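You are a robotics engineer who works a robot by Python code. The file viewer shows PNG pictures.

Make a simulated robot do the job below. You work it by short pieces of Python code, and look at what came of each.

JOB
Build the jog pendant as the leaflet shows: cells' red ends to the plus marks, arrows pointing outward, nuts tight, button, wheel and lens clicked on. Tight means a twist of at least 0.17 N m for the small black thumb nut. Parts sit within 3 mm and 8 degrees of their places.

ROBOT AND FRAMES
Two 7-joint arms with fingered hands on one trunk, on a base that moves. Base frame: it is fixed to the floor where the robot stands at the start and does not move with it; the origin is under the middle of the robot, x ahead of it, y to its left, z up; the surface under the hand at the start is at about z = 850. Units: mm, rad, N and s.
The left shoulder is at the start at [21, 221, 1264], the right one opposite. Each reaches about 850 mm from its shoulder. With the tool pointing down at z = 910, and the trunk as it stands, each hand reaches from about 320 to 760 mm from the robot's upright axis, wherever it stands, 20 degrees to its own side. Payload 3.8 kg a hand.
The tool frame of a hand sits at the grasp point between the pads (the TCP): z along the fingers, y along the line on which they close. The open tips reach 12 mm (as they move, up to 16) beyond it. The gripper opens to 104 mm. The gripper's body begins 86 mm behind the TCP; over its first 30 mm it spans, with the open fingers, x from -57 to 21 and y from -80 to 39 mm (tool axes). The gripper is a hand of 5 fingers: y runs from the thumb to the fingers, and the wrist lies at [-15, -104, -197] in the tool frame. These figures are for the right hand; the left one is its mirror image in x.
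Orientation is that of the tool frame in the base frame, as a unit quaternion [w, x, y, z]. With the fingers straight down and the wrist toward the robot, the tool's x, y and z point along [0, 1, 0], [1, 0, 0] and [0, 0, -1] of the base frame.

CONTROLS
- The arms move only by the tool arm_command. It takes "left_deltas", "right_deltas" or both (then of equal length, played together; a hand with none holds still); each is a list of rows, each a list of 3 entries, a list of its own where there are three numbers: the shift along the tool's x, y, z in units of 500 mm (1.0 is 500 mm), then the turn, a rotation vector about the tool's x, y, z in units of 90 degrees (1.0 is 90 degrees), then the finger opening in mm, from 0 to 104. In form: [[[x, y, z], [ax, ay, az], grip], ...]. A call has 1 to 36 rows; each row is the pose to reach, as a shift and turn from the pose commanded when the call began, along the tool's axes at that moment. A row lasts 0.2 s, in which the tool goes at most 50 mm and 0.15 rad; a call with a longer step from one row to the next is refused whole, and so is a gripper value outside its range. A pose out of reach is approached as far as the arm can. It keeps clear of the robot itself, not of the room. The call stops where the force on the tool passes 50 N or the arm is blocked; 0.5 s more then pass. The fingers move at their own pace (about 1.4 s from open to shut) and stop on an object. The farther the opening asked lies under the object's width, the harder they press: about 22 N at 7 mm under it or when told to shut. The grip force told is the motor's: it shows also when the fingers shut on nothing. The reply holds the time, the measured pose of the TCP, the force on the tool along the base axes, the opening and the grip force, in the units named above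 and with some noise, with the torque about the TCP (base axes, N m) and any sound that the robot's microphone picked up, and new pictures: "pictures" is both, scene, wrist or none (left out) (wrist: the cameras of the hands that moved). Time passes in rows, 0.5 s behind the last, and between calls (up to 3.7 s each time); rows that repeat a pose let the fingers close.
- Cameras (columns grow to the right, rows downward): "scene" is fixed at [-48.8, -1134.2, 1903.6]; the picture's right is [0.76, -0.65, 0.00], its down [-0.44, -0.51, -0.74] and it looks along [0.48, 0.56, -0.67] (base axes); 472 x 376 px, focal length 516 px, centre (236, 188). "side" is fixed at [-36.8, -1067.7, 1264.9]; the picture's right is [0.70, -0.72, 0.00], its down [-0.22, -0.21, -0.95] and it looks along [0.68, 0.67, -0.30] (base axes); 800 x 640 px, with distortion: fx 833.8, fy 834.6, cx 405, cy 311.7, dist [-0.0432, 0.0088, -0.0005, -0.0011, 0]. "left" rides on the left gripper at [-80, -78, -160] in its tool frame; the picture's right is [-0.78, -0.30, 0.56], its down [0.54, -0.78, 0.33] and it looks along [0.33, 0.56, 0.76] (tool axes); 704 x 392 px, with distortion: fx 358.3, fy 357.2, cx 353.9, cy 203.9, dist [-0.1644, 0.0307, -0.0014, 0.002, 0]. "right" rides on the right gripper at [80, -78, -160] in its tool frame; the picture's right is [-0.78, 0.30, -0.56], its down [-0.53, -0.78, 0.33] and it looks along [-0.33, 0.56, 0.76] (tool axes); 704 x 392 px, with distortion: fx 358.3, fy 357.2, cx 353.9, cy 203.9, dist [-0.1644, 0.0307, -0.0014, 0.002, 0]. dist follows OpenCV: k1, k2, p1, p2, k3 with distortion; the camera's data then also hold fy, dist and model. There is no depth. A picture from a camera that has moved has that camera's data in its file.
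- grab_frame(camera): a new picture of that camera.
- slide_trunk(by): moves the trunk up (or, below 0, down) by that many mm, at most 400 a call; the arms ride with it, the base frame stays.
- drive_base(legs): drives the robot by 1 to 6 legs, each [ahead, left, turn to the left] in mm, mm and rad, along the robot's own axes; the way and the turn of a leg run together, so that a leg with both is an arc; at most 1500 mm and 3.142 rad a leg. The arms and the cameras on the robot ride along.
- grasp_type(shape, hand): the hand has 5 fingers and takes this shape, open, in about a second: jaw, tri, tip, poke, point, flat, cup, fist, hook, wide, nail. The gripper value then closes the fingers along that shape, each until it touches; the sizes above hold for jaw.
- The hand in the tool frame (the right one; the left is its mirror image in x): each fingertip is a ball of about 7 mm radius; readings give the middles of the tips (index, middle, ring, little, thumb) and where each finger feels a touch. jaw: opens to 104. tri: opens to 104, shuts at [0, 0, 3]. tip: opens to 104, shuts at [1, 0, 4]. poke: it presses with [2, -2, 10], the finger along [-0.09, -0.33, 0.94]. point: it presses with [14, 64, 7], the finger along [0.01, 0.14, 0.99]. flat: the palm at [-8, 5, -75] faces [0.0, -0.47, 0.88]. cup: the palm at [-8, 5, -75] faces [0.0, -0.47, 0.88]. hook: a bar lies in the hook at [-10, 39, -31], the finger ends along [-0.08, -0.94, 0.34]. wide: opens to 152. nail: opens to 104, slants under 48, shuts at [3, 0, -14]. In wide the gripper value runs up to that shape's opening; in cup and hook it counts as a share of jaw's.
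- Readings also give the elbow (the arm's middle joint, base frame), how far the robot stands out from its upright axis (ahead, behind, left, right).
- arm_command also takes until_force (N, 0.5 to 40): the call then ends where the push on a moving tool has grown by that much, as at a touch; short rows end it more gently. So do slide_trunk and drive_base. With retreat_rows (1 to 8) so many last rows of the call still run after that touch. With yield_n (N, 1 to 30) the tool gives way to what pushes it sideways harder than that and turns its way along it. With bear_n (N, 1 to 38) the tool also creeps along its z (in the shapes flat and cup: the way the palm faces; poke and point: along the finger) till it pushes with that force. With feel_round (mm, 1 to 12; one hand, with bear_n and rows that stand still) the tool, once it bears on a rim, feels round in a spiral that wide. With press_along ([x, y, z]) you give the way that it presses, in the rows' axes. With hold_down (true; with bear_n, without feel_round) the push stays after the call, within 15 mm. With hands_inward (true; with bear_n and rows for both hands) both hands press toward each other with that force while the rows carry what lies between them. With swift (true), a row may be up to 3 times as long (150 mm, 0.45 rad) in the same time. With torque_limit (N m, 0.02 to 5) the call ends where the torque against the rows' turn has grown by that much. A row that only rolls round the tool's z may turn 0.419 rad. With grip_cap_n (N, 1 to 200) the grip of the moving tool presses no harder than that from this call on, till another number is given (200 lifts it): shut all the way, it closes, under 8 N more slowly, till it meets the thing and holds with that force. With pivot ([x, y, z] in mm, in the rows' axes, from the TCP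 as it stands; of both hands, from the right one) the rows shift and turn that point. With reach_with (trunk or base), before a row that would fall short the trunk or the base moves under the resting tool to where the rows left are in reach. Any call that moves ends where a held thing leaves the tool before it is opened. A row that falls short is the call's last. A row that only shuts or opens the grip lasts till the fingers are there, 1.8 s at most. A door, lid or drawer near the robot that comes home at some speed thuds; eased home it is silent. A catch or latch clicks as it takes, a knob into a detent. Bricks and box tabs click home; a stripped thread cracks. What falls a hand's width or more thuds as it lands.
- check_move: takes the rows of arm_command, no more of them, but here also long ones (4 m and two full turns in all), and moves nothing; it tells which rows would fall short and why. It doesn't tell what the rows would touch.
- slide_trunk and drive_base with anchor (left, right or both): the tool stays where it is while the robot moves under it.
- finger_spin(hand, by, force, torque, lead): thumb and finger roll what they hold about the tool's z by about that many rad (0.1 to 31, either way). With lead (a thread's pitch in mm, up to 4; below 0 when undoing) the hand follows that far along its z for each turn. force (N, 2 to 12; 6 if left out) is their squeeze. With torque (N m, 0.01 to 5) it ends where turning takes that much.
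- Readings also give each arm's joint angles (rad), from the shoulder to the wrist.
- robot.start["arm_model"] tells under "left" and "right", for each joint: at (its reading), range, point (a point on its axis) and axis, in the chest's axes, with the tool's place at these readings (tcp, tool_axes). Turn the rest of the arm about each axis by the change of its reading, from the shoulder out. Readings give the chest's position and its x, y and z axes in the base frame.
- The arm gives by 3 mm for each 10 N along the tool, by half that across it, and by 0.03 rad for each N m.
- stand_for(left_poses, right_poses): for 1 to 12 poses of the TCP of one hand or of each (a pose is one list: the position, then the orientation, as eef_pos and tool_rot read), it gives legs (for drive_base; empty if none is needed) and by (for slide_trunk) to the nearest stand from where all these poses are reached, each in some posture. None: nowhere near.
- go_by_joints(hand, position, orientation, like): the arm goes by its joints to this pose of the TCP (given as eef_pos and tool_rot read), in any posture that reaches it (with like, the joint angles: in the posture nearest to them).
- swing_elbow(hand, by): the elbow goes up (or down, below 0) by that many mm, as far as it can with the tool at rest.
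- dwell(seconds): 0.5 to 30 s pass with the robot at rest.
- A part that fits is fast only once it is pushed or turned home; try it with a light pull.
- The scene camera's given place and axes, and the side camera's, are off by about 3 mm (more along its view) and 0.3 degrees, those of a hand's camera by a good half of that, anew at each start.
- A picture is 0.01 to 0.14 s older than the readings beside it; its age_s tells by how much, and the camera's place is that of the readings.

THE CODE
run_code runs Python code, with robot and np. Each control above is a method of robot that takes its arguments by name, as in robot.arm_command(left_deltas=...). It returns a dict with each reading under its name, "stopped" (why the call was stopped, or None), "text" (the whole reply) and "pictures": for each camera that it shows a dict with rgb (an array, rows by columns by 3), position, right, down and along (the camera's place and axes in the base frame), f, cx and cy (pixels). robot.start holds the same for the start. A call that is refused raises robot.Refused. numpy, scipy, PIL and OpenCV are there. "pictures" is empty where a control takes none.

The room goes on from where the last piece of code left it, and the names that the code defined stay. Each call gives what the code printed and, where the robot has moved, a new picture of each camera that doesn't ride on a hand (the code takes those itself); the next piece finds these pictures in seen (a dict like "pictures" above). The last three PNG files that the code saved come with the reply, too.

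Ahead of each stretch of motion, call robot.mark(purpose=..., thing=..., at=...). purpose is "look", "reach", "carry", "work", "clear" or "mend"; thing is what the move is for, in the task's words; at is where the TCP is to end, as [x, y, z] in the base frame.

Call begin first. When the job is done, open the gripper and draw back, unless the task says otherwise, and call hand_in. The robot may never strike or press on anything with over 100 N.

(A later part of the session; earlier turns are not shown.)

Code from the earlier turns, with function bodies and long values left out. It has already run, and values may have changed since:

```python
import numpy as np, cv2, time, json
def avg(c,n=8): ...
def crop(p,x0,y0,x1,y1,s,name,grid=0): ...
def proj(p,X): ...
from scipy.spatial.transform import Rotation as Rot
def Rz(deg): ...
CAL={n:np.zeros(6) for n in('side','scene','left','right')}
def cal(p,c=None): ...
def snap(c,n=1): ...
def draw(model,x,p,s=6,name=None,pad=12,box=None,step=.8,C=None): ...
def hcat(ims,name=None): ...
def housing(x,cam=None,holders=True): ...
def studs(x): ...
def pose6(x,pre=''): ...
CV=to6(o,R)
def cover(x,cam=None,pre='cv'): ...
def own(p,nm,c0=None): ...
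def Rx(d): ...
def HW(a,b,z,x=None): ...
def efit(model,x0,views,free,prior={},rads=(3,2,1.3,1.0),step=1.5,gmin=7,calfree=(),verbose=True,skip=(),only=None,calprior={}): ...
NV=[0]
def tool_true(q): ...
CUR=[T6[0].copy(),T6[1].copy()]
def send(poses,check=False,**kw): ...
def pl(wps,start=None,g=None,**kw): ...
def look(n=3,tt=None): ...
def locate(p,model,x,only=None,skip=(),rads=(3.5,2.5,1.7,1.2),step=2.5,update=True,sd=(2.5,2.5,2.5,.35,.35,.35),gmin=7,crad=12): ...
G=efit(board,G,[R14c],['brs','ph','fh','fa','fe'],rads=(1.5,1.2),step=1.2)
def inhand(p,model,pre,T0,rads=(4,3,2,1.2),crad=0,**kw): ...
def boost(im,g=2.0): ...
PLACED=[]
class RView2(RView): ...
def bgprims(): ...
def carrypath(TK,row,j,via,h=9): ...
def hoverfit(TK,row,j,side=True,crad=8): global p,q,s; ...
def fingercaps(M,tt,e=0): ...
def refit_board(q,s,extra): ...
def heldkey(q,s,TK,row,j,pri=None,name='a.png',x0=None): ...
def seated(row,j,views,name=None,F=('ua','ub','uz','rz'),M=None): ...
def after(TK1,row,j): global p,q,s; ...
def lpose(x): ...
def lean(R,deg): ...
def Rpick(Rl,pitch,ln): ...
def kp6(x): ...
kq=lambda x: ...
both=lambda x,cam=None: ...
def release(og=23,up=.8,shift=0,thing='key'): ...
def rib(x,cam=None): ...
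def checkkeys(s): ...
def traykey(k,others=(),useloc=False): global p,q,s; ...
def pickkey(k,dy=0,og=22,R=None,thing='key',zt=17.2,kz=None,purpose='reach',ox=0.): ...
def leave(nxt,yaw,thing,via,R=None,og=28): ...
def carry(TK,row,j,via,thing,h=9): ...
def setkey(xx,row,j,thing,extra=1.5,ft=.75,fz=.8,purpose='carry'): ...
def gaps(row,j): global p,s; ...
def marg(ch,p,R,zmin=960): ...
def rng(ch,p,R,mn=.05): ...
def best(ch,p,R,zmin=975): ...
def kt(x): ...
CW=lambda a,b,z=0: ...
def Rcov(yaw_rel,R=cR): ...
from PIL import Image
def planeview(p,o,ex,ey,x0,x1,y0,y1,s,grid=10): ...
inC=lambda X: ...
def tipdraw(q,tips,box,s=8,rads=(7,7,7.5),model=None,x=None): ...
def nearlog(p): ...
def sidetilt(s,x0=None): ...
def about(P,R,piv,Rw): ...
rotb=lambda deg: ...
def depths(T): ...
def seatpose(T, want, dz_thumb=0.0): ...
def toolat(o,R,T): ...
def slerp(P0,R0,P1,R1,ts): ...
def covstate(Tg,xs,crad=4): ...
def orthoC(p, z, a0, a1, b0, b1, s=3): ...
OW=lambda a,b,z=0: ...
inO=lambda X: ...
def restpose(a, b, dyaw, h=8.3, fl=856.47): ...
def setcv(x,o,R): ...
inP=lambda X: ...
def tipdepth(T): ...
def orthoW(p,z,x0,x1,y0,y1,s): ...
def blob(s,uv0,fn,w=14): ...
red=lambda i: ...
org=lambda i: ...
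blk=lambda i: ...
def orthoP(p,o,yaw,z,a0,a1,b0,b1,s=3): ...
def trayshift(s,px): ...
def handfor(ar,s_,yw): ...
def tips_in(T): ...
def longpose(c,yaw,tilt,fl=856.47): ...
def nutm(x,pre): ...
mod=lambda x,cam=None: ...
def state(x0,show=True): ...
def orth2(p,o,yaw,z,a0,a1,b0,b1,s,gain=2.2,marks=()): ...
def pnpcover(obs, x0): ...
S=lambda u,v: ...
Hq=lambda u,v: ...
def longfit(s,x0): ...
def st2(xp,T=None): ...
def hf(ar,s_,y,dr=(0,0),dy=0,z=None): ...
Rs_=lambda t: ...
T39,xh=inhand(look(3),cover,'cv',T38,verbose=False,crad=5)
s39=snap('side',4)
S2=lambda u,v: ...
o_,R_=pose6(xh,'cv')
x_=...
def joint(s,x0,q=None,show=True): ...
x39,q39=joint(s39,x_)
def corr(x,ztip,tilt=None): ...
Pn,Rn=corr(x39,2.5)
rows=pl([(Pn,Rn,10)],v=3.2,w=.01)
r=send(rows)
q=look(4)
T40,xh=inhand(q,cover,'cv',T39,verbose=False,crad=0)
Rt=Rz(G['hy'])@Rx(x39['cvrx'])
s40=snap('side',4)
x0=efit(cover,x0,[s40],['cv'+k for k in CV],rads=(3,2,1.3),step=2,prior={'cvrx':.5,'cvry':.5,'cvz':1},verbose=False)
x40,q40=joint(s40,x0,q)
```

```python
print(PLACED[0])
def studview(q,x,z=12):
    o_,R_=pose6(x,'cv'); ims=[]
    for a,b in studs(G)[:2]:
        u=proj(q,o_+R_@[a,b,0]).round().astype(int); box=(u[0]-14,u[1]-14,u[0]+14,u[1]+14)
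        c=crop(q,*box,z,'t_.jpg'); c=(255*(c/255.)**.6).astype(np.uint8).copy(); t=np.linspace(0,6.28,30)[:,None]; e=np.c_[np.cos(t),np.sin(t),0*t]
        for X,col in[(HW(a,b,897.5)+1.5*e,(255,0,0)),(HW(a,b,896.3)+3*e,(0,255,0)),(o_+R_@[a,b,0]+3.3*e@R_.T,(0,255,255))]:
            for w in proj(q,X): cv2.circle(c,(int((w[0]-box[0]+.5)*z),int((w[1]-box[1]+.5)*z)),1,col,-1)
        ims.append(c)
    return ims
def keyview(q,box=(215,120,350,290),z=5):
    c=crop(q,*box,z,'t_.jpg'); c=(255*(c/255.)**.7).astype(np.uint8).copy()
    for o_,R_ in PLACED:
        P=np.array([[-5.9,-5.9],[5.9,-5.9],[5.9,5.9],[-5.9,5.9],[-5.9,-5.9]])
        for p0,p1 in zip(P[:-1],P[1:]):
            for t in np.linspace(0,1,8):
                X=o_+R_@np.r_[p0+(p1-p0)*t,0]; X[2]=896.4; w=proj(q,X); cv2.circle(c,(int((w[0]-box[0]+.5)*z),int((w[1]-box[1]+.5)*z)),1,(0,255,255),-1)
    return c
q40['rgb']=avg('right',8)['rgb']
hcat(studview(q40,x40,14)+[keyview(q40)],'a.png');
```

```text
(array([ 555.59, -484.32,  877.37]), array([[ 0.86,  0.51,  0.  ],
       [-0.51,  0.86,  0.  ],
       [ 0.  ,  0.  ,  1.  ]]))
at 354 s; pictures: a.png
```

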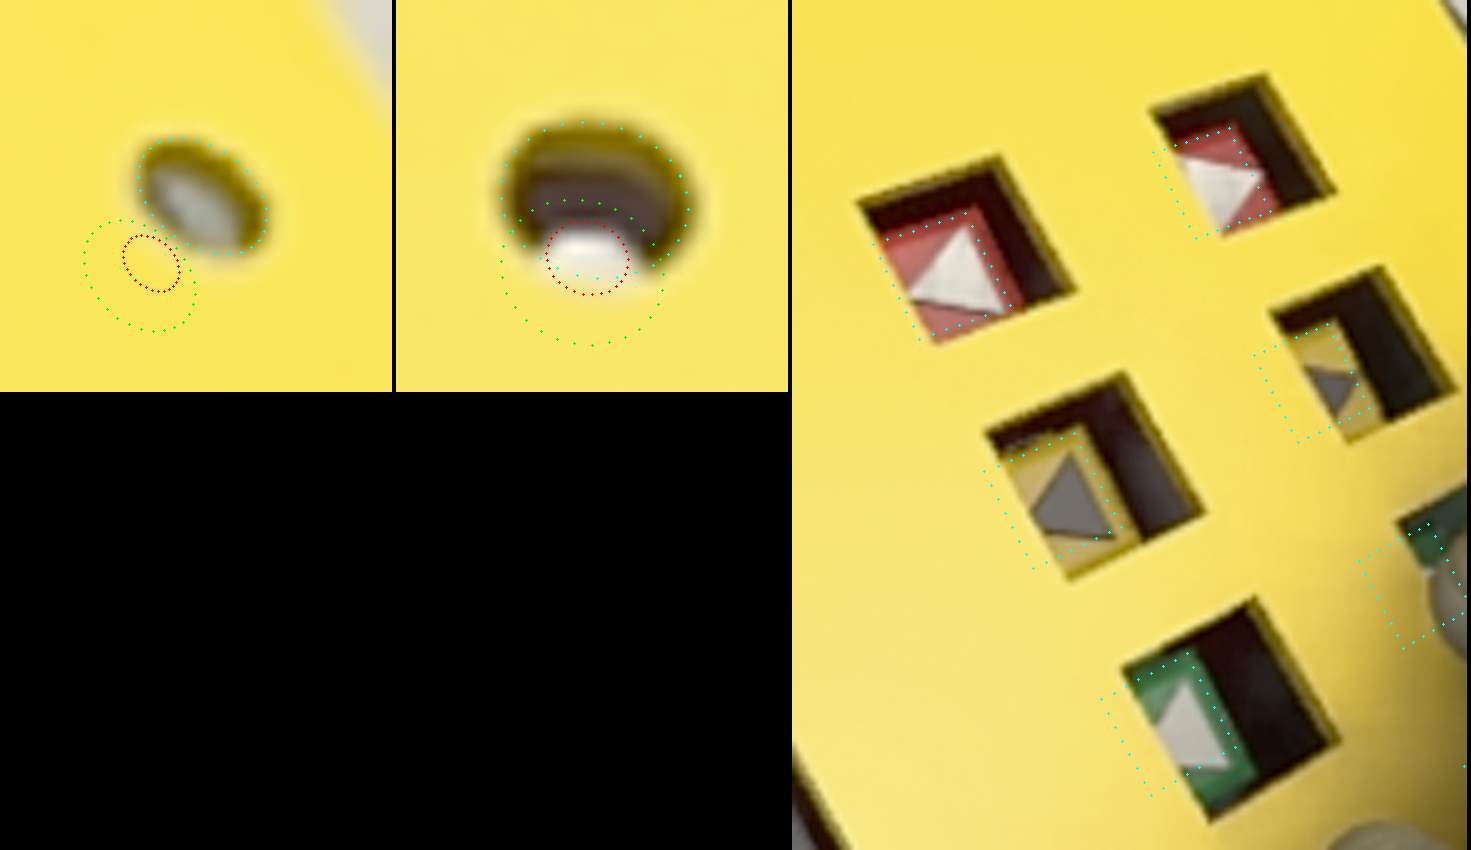

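```python
Pn,Rn=corr(x40,-.5); print(Pn-CUR[0])
rows=pl([(Pn+[0,0,2],Rn,10),(Pn,Rn,10)],v=1.6,w=.005,rnd=0); rows+=[rows[-1]]
r=send(rows); print(r.get('right_touch'))
q=look(6); T41,xh=inhand(q,cover,'cv',T40,verbose=False,crad=0); tt=tipdepth(T41); state.T=T41
Rt=Rz(G['hy'])@Rx(x40['cvrx']); x0=setcv(x40,HW(0,96,897.5)-Rt@[0,96,-3],Rt)
s41=snap('side',4); x0=efit(cover,x0,[s41],['cv'+k for k in CV],rads=(3,2,1.3),step=2,prior={'cvrx':.5,'cvry':.5,'cvz':1},verbose=False)
x41,q41=joint(s41,x0,q)
hcat(studview(q41,x41,14)+[keyview(q41)],'b.png');
```

```text
[ 0.78  0.33 -4.44]
t 355.7 stopped: None | pos [501.8, -533.6, 910.8] F [0.4, -1.1, -1.5] T [-0.03, 0.01, -0.01] w 20.9 gf 14.0 | q [1.686, 2.47, -1.826, 2.161, 1.351, -0.773, 0.089] elbow [84.4, -556.0, 1180.1]
   > right_touch: [[-0.2, 14.4, 3.7], -, -, -, [-0.3, -14.6, 3.2]]
   > right joints allow a turn about the tool's z of: [2.618, -3.142]
   aim [ 500.31 -533.84  912.41] cam-aim [ 3.11 -0.6  -0.39] eef-aim [ 1.49  0.24 -1.61] turn [ 0.38 -0.14  0.57] 6 rows; tips [-0.1, 16.8, 4.1] [-1.0, -19.4, 2.8]
[[-0.2, 14.4, 3.7], None, None, None, [-0.3, -14.6, 3.2]]
   in tool [3.81 1.24 1.27] moved [-0.35  0.07  0.28] turned (part axes) [ 1.14 -0.4   1.08]
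   balls in cover [[15.69, 6.82, -1.81], [-14.18, -13.66, -0.96]]
 [v80 n=299 e=0.21]
   cal v80 [ 3.96  2.23  1.51  0.29 -0.31 -0.34] sd [0.34 0.36 0.14 0.1  0.1  0.05]
   true-aim [ 1.   -3.65  0.11] turn [0.15 0.08 0.52]
cvx=504.39(0.23) cvy=-531.80(0.25) cvz=909.69(0.17) cvyaw=-30.02(0.06) cvrx=-5.27(0.03) cvry=-0.36(0.08) [side n=828 e=0.17] [v80 n=496 e=0.22]
   cal v80 [ 2.76  0.48  3.08  0.44 -0.38 -0.25] sd [0.49 0.46 0.19 0.1  0.11 0.06]
   studs under holes: [[-1.33, 1.24, 0.68], [-1.32, -0.13, 0.1], [1.4, 1.99, 18.28], [1.42, 0.77, 17.76]]
at 356 s; pictures: scene, side, a.png, b.png
```

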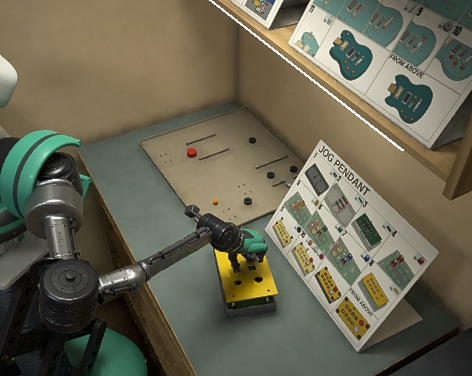

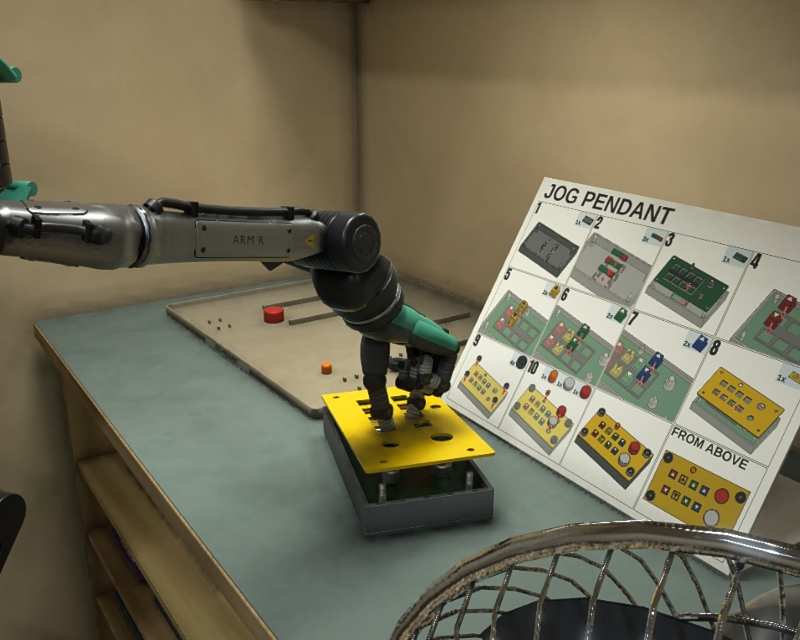

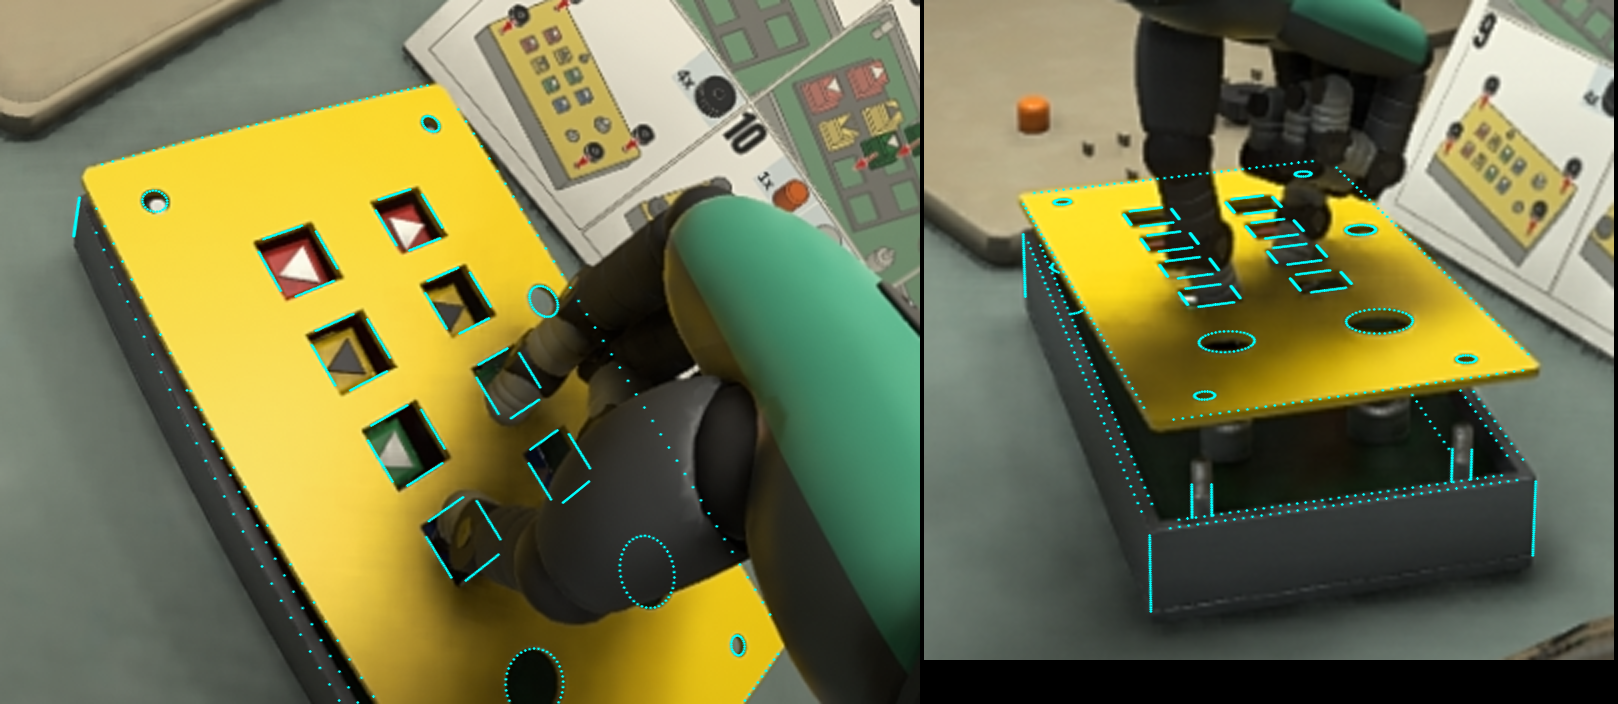

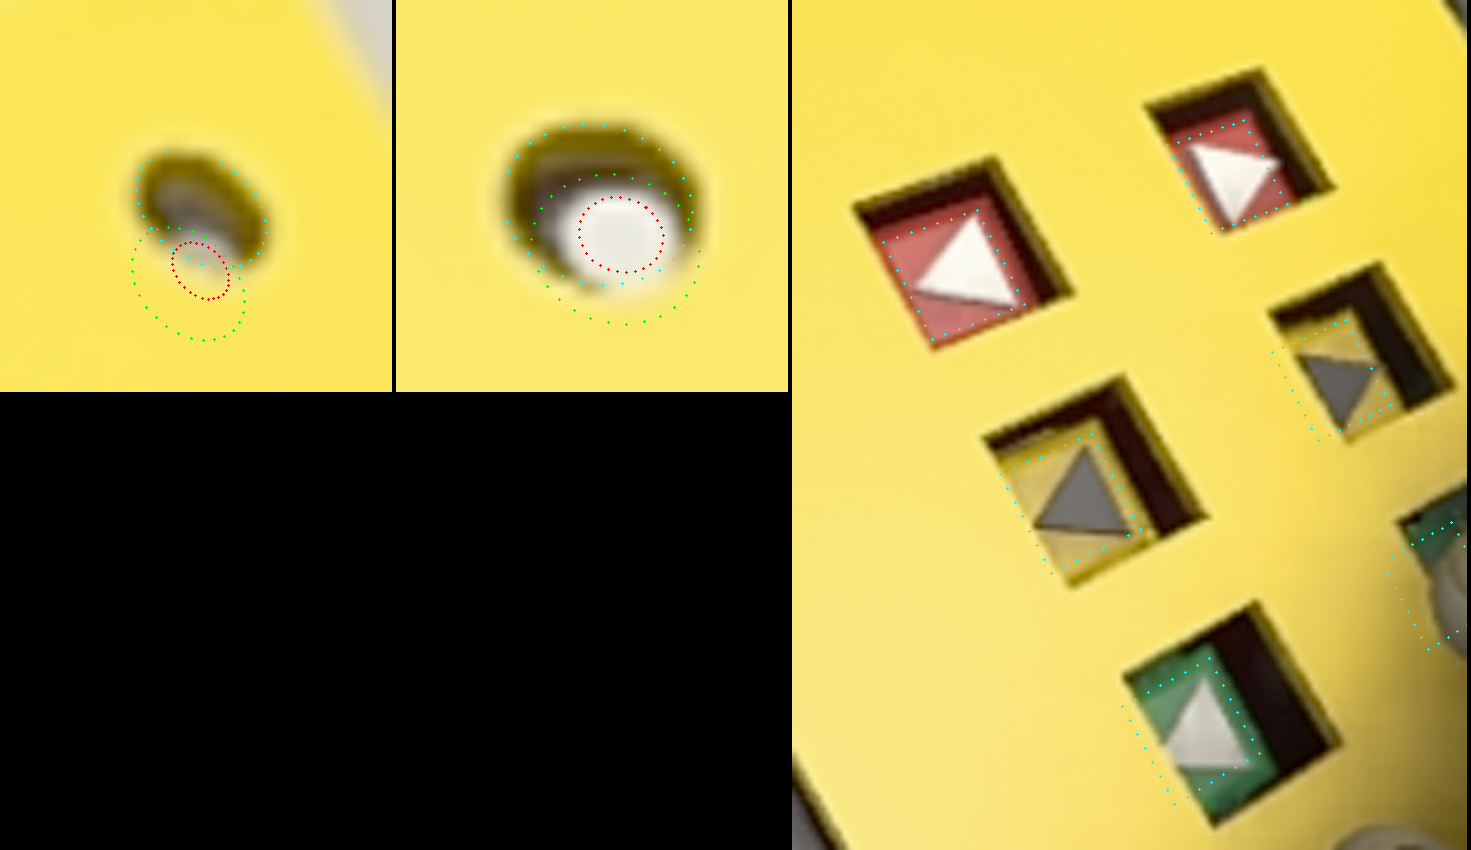

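```python
Pn,Rn=corr(x41,1.0); print(Pn-CUR[0],np.degrees(Rot.from_matrix(Rn@CUR[1].T).as_rotvec()))
rows=[(CUR[0]+[0,0,.9],CUR[1],10),(Pn+[0,0,.3],Rn,10),(Pn+[0,0,.3],Rn,10),(Pn+[0,0,.3],Rn,10)]
r=send(rows); print(r.get('right_touch'))
def meas2(x,zt):
    q=look(6); T_,xh=inhand(q,cover,'cv',state.T,verbose=False,crad=0); tipdepth(T_); state.T=T_
    Rt=Rz(G['hy'])@Rx(x['cvrx']); x0=setcv(x,HW(0,96,897.5+zt)-Rt@[0,96,-3],Rt)
    s=snap('side',4); x0=efit(cover,x0,[s],['cv'+k for k in CV],rads=(3,2,1.3),step=2,prior={'cvrx':1,'cvry':.5,'cvz':1},verbose=False)
    x_,q_=joint(s,x0,q,show=False); hcat(studview(q_,x_,14)+[keyview(q_)],'b.png'); return x_,q_,s
x42,q42,s42=meas2(x41,1.3)
```

```text
[-0.35 -0.46  0.61] [ 0.18  0.31 -0.85]
t 356.5 stopped: None | pos [501.4, -534.0, 911.5] F [0.3, -0.2, -2.4] T [0.02, -0.01, 0.01] w 20.9 gf 14.0 | q [1.679, 2.463, -1.817, 2.159, 1.342, -0.789, 0.119] elbow [86.1, -553.0, 1181.5]
   > right_mean force: [0.4, 0.05, -1.45]
   > right_touch: [[0.3, 14.2, 4.4], -, -, -, [-1.6, -15.4, 3.1]]
   > right joints allow a turn about the tool's z of: [2.618, -3.142]
   aim [ 499.95 -534.3   913.32] cam-aim [ 1.29 -0.78 -2.28] eef-aim [ 1.45  0.3  -1.82] turn [0.21 0.21 0.37] 4 rows; tips [-0.1, 16.8, 4.1] [-1.0, -19.4, 2.8]
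[[0.3, 14.2, 4.4], None, None, None, [-1.6, -15.4, 3.1]]
   in tool [3.81 1.25 1.31] moved [0.   0.01 0.04] turned (part axes) [-0.63 -0.23  0.01]
   balls in cover [[15.68, 6.82, -1.76], [-14.19, -13.66, -1.01]]
 [v82 n=296 e=0.22]
   cal v82 [ 3.54  0.31  3.08  0.04 -0.42 -0.52] sd [0.34 0.35 0.13 0.09 0.1  0.05]
   true-aim [ 2.29 -3.01 -1.08] turn [0.06 0.38 0.55]
cvx=503.39(0.23) cvy=-533.35(0.25) cvz=910.71(0.17) cvyaw=-30.82(0.06) cvrx=-6.31(0.03) cvry=0.08(0.08) [side n=838 e=0.18] [v82 n=502 e=0.23]
   cal v82 [ 3.83  0.12  3.18  0.03 -0.55 -0.53] sd [0.49 0.45 0.18 0.09 0.1  0.06]
   studs under holes: [[-0.14, -1.47, -0.38], [-0.14, -1.55, -0.25], [0.06, -0.31, 20.72], [0.06, -0.39, 20.83]]
at 357 s; pictures: scene, side, b.png
```

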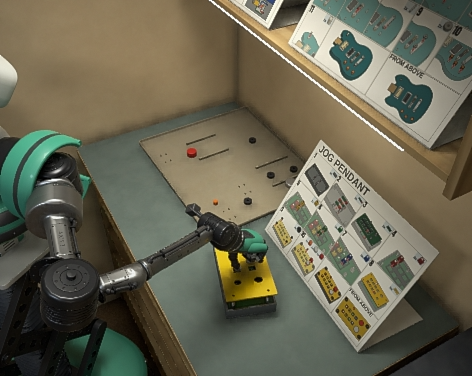

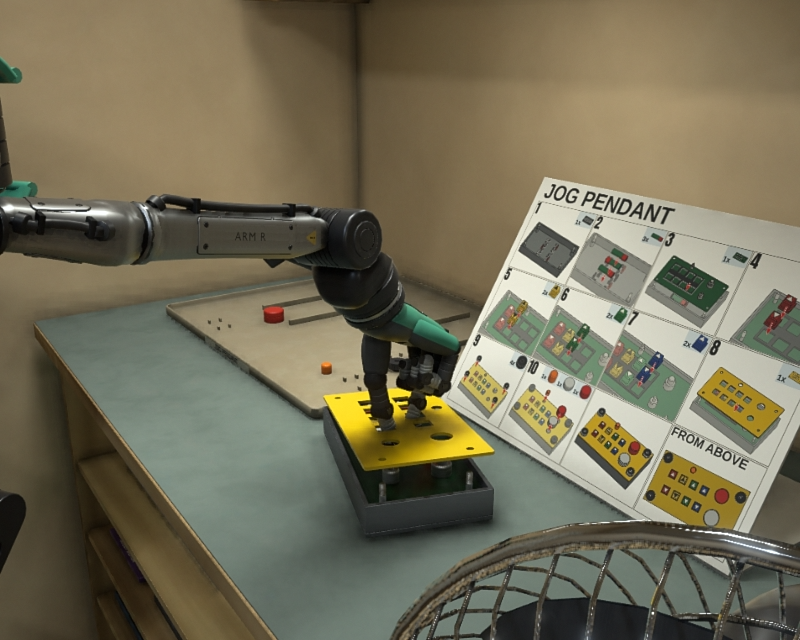

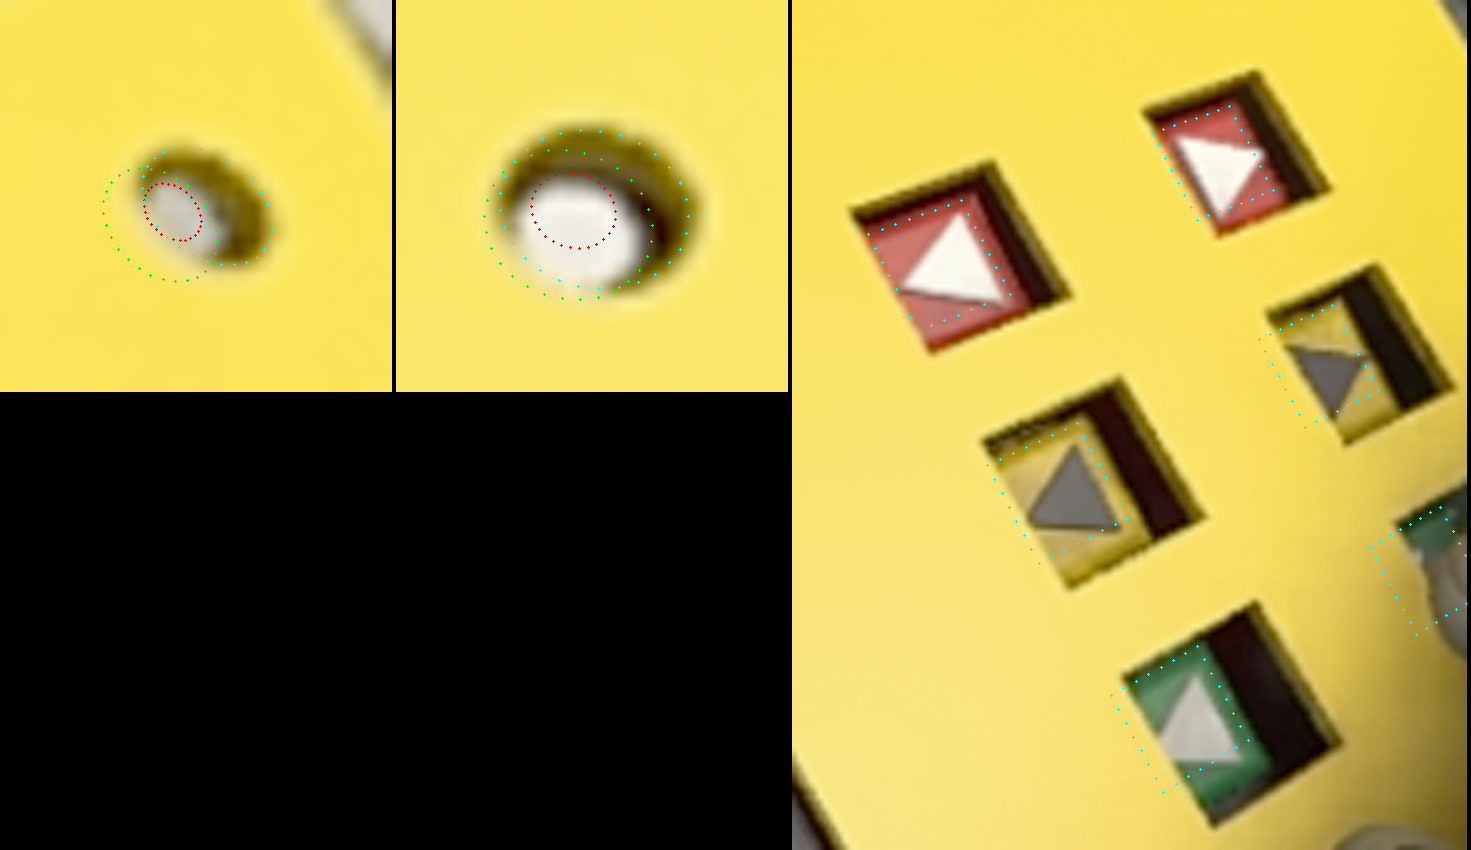

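```python
P0_=CUR[0].copy(); Pn=P0_+Rz(G['hy'])@[.1,.8,0]+[0,0,-2.6]; Rn=CUR[1]
rows=[(P0_+Rz(G['hy'])@[.1,.8,0]+[0,0,-.4],Rn,10),(P0_+Rz(G['hy'])@[.1,.8,0]+[0,0,-1.5],Rn,10),(Pn,Rn,10),(Pn,Rn,10),(Pn,Rn,10)]
r=send(rows); print(r.get('right_touch'))
x43,q43,s43=meas2(x42,-2.5)
```

```text
t 357.6 stopped: None | pos [502.5, -533.2, 910.8] F [-0.3, 0.0, -1.5] T [0.02, 0.01, 0.02] w 20.9 gf 14.2 | q [1.679, 2.459, -1.824, 2.157, 1.337, -0.78, 0.122] elbow [88.4, -557.1, 1182.7]
   > right_mean force: [-0.45, 0.31, -1.24]
   > right_touch: [[0.0, 14.2, 4.2], -, -, -, [-1.2, -15.1, 3.2]]
   > right joints allow a turn about the tool's z of: [2.618, -3.142]
   aim [ 500.45 -533.67  910.72] cam-aim [ 3.49 -0.76 -0.63] eef-aim [2.05 0.47 0.08] turn [0.22 0.24 0.56] 5 rows; tips [-0.1, 16.8, 4.1] [-1.0, -19.4, 2.8]
[[0.0, 14.2, 4.2], None, None, None, [-1.2, -15.1, 3.2]]
   in tool [3.7  1.09 1.27] moved [-0.11 -0.15 -0.04] turned (part axes) [1.37 0.39 0.31]
   balls in cover [[15.79, 6.87, -1.85], [-14.2, -13.43, -0.82]]
 [v84 n=295 e=0.23]
   cal v84 [ 4.04  0.41  2.71  0.02 -0.32 -0.5 ] sd [0.35 0.37 0.14 0.1  0.1  0.05]
   true-aim [ 2.23 -3.6  -0.38] turn [-0.    0.34  0.49]
cvx=504.01(0.23) cvy=-533.14(0.25) cvz=908.64(0.17) cvyaw=-30.56(0.05) cvrx=-4.94(0.03) cvry=0.45(0.08) [side n=827 e=0.17] [v84 n=497 e=0.24]
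   cal v84 [ 4.32 -0.03  3.01  0.03 -0.51 -0.53] sd [0.49 0.47 0.18 0.1  0.11 0.06]
   studs under holes: [[-0.23, -0.47, -0.48], [-0.23, -0.97, 0.25], [0.94, 0.22, 16.09], [0.95, -0.23, 16.74]]
at 358 s; pictures: scene, side, b.png
```

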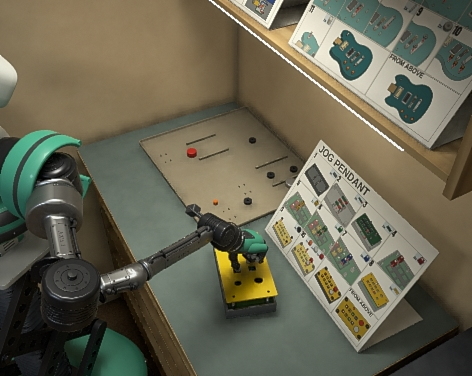

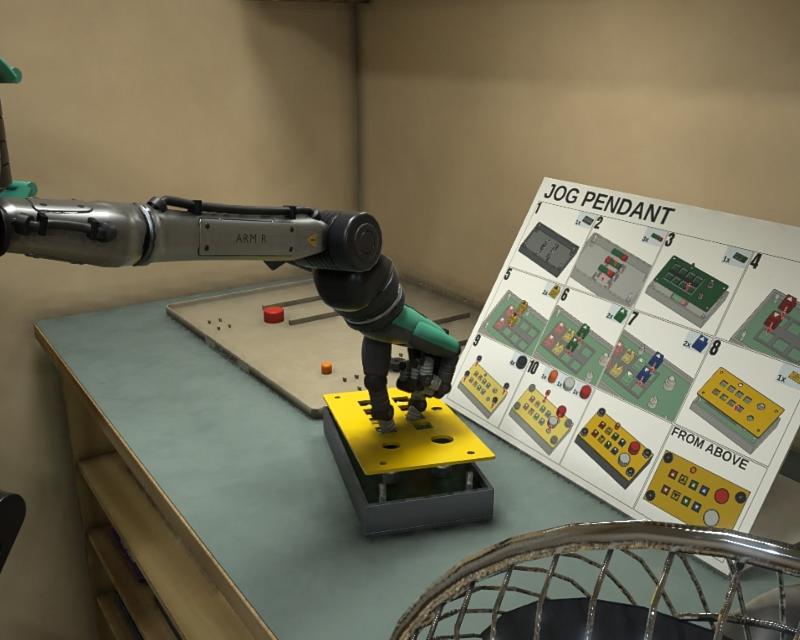

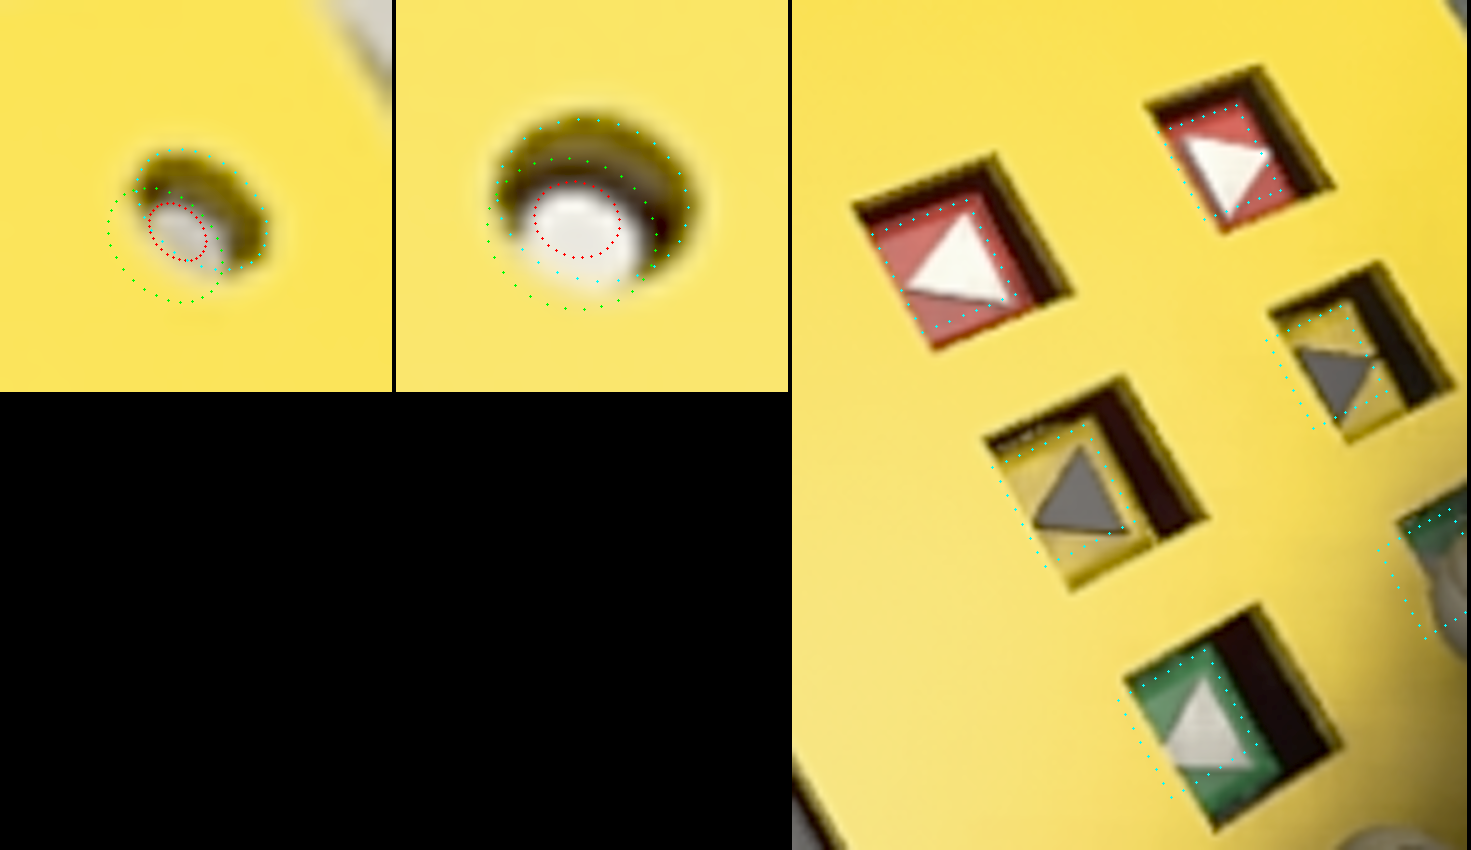

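```python
P0_=CUR[0].copy(); Pn=P0_+Rz(G['hy'])@[-.45,.2,0]; Rn=Rz(-.32)@CUR[1]
r=send([(Pn,Rn,10)]*3); print(r.get('right_touch'))
x44,q44,s44=meas2(x43,-.3)
```

```text
t 358.3 stopped: None | pos [501.2, -532.5, 908.0] F [-1.7, 0.2, -1.4] T [0.0, 0.01, 0.03] w 20.9 gf 14.3 | q [1.696, 2.464, -1.829, 2.164, 1.319, -0.796, 0.136] elbow [85.5, -554.7, 1174.2]
   > right_mean force: [-1.16, -0.64, -1.6]
   > right_touch: [[-0.4, 13.7, 4.6], -, -, -, [-0.3, -14.5, 3.0]]
   > right joints allow a turn about the tool's z of: [2.618, -3.142]
   aim [ 500.17 -533.27  910.72] cam-aim [ 2.68 -0.37 -1.92] eef-aim [ 1.03  0.77 -2.72] turn [0.23 0.22 0.29] 3 rows; tips [0.3, 15.2, 3.7] [-1.0, -19.4, 2.8]
[[-0.4, 13.7, 4.6], None, None, None, [-0.3, -14.5, 3.0]]
   in tool [3.79 1.03 1.24] moved [ 0.08 -0.07 -0.03] turned (part axes) [ 0.03  0.35 -0.2 ]
   balls in cover [[14.32, 6.36, -1.78], [-14.04, -13.51, -0.93]]
 [v86 n=299 e=0.21]
   cal v86 [ 3.81  0.08  2.34 -0.07 -0.34 -0.32] sd [0.35 0.37 0.14 0.1  0.1  0.05]
   true-aim [ 1.88 -3.14 -0.27] turn [0.08 0.36 0.31]
cvx=503.36(0.23) cvy=-532.17(0.24) cvz=908.77(0.17) cvyaw=-31.27(0.05) cvrx=-4.84(0.03) cvry=0.87(0.08) [side n=830 e=0.18] [v86 n=498 e=0.23]
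   cal v86 [ 4.13 -0.34  2.66 -0.05 -0.56 -0.37] sd [0.49 0.46 0.18 0.1  0.11 0.06]
   studs under holes: [[-0.21, -0.51, -0.52], [-0.19, 0.12, 0.88], [-1.26, 0.21, 15.75], [-1.25, 0.77, 17.0]]
at 358 s; pictures: scene, side, b.png
```

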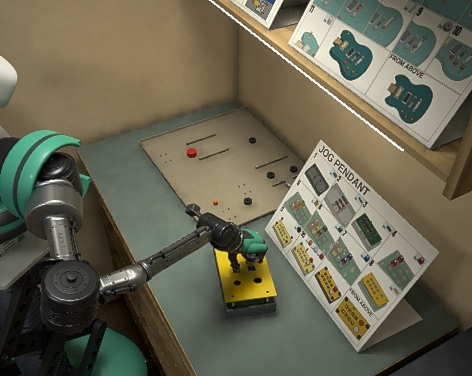

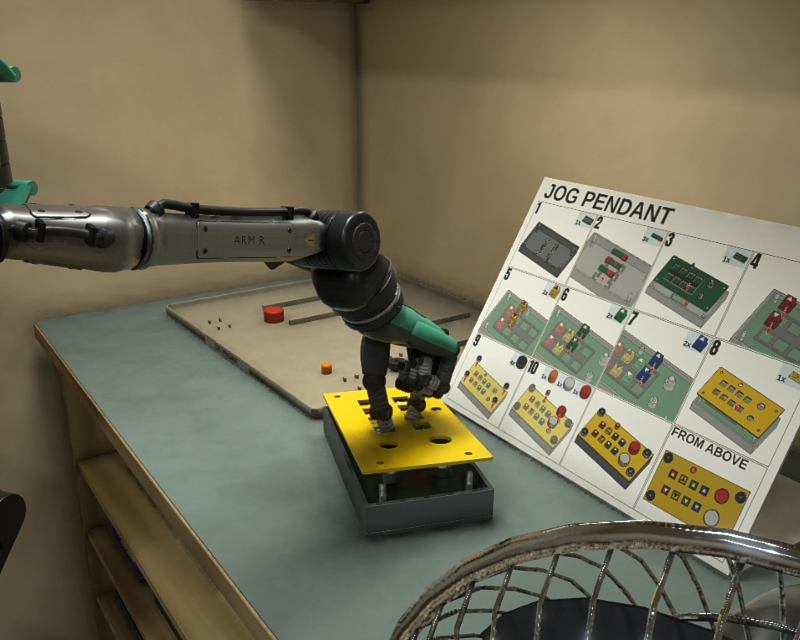

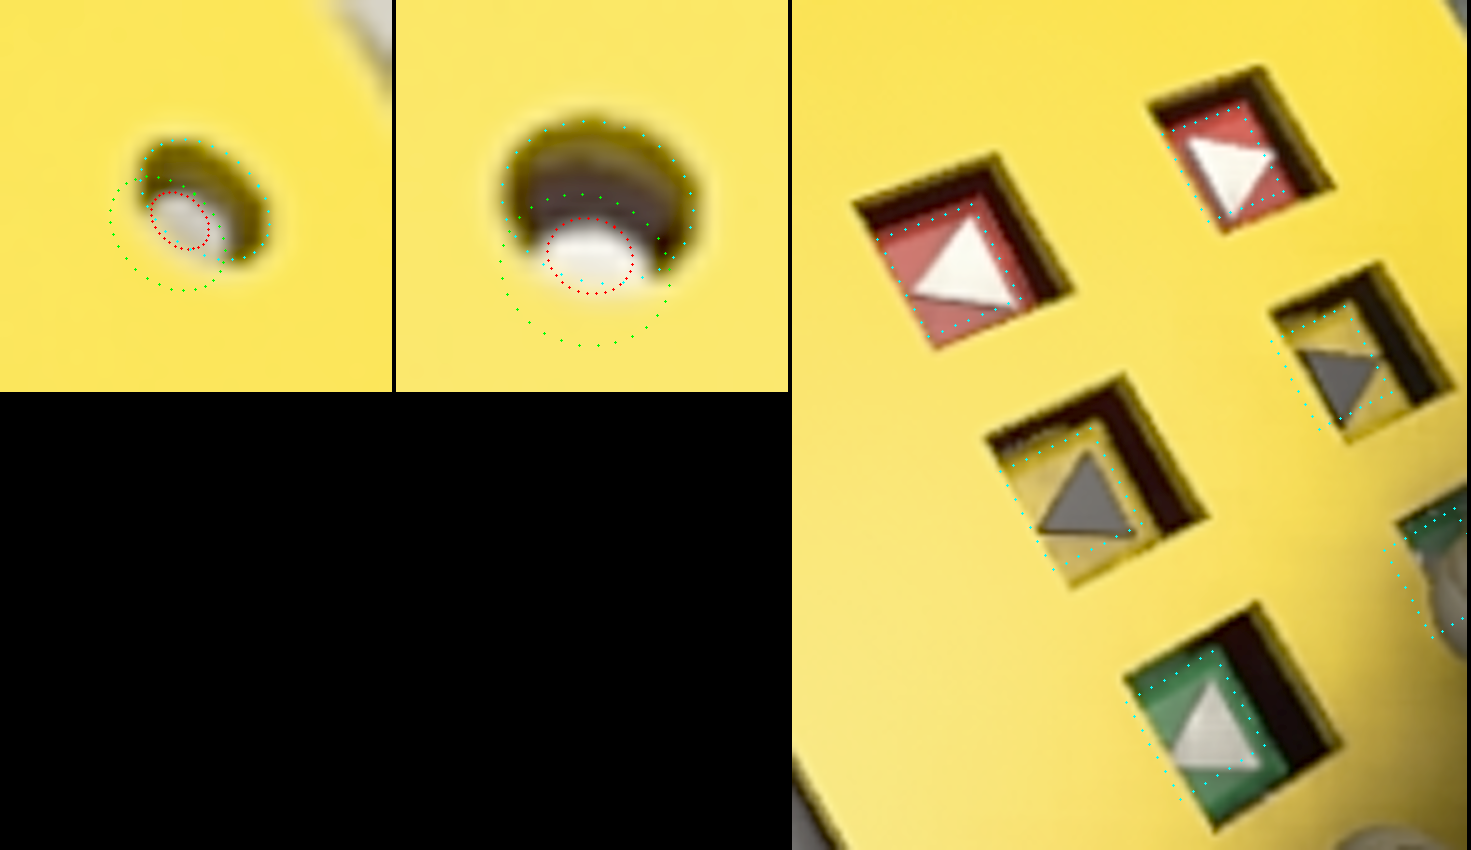

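```python
Pn,Rn=CUR[0].copy(),CUR[1]
r=send([(Pn,Rn,29)]*3); print(r.get('right_touch'))
s45=snap('side',4); q45=look(3)
crop(s45,290,330,520,550,4,'a.png'); Image.fromarray(boost(cv2.resize(q45['rgb'],None,fx=2,fy=2,interpolation=cv2.INTER_CUBIC),1.1)).save('b.png')
```

```text
t 359.7 stopped: None | pos [501.2, -532.5, 908.3] F [0.1, -0.3, 1.3] T [0.03, -0.03, 0.02] w 31.7 gf 0.1 | q [1.696, 2.466, -1.829, 2.162, 1.321, -0.794, 0.134] elbow [85.5, -554.7, 1174.2]
   > right_mean force: [-0.54, 0.06, 0.03]
   > right_touch: [[2.6, 22.5, 12.4], -, -, -, -]
   > right joints allow a turn about the tool's z of: [2.618, -3.142]
   aim [ 500.17 -533.27  910.72] cam-aim [ 2.75 -0.28 -1.64] eef-aim [ 1.03  0.77 -2.42] turn [0.22 0.17 0.3 ] 3 rows; tips [0.1, 20.6, 2.7] [-1.2, -22.4, 2.4]
[[2.6, 22.5, 12.4], None, None, None, None]
at 360 s; pictures: scene, side, a.png, b.png
```

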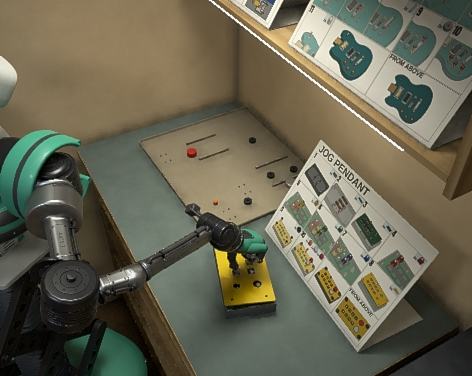

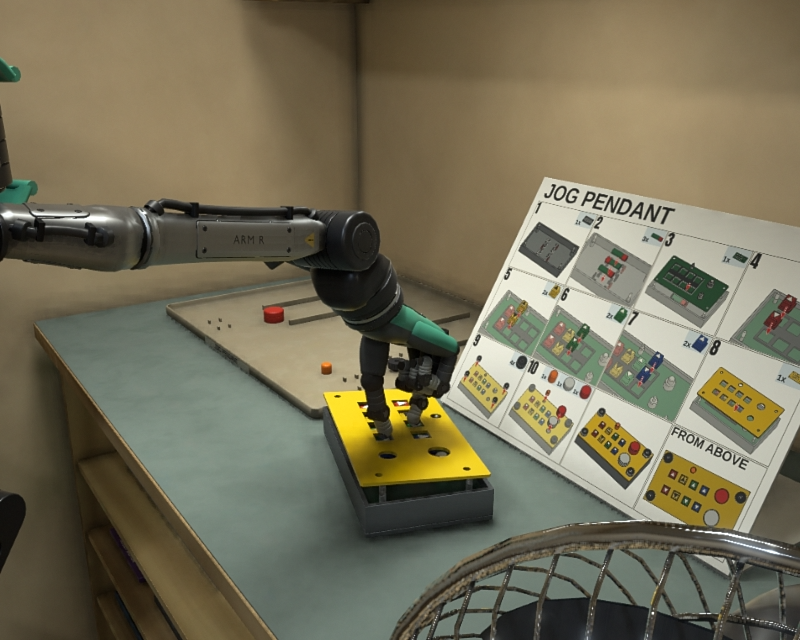

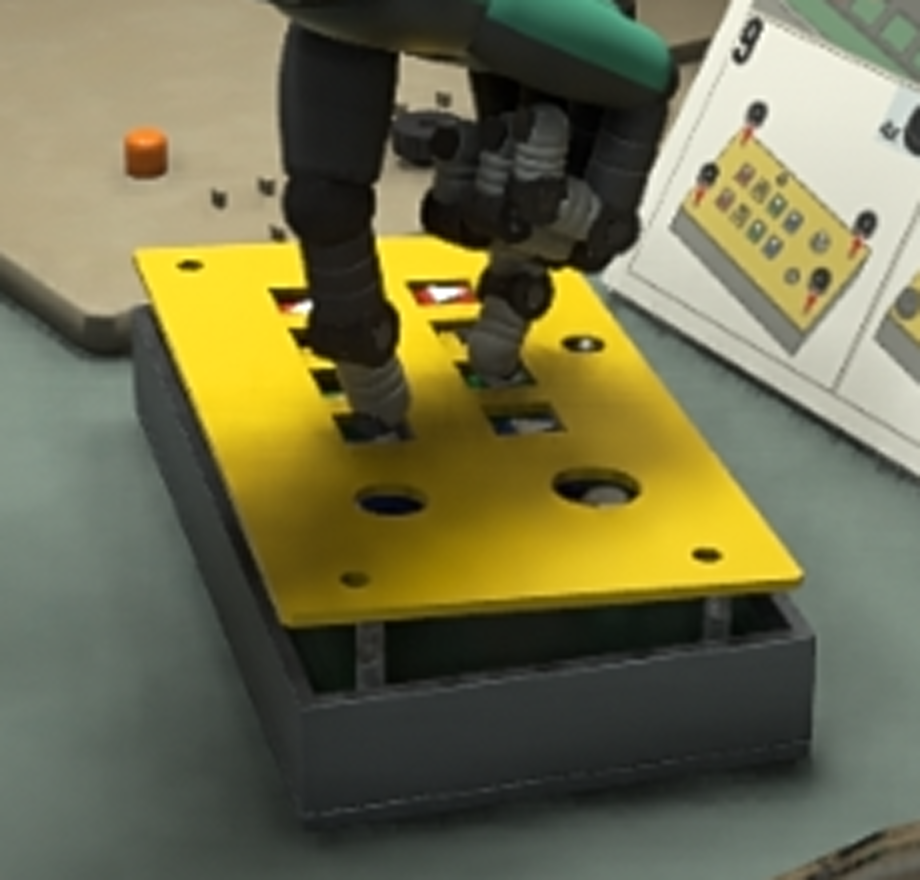

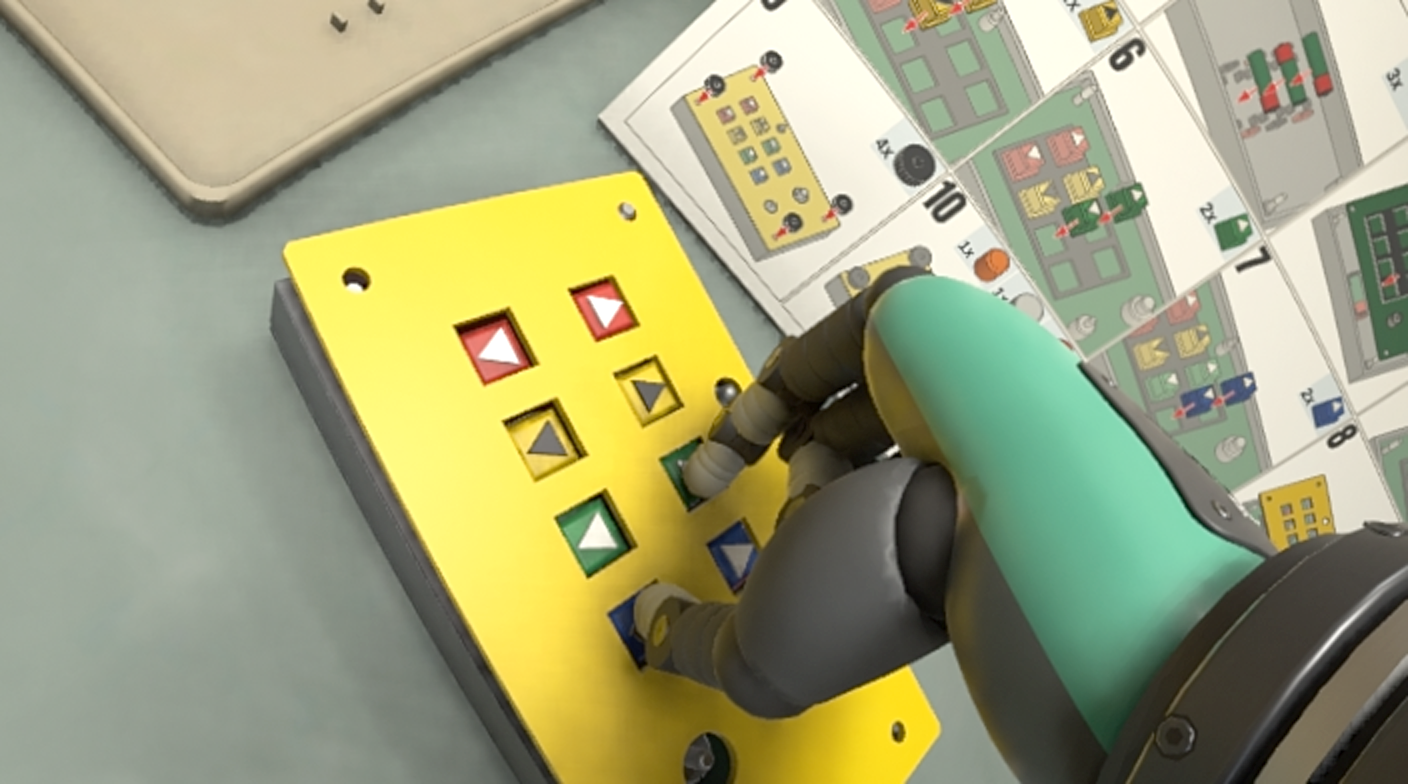

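```python
x0=setcv(x44,HW(-1.5,0,900.3),Rz(G['hy']-1))
x0=efit(cover,x0,[s45],['cv'+k for k in CV],rads=(3,2,1.3),step=2,prior={'cvrx':1,'cvry':1,'cvz':.5},verbose=True)
x45,q45=joint(s45,x0,look(6)); hcat(studview(q45,x45,14)+[keyview(q45,box=(215,130,390,340),z=4)],'b.png');
```

```text
cvx=503.11(0.58) cvy=-531.57(0.57) cvz=900.84(0.39) cvyaw=-31.96(0.07) cvrx=-1.46(0.05) cvry=3.00(0.09) [side n=521 e=0.17]
 [v88 n=314 e=0.23]
   cal v88 [ 2.38 -1.29  2.99  0.06 -0.22 -0.32] sd [0.36 0.37 0.13 0.1  0.1  0.05]
   true-aim [ 3.34 -1.62 -0.9 ] turn [0.02 0.19 0.35]
cvx=502.48(0.27) cvy=-532.18(0.27) cvz=901.27(0.20) cvyaw=-31.90(0.06) cvrx=-1.48(0.04) cvry=3.13(0.09) [side n=864 e=0.19] [v88 n=512 e=0.23]
   cal v88 [ 3.52 -0.75  2.59  0.01 -0.41 -0.39] sd [0.54 0.49 0.21 0.1  0.11 0.06]
   studs under holes: [[-0.08, -1.0, -4.21], [0.07, 0.64, 0.81], [-3.23, -0.82, 1.02], [-3.1, 0.64, 5.49]]
at 360 s; pictures: a.png, b.png
```

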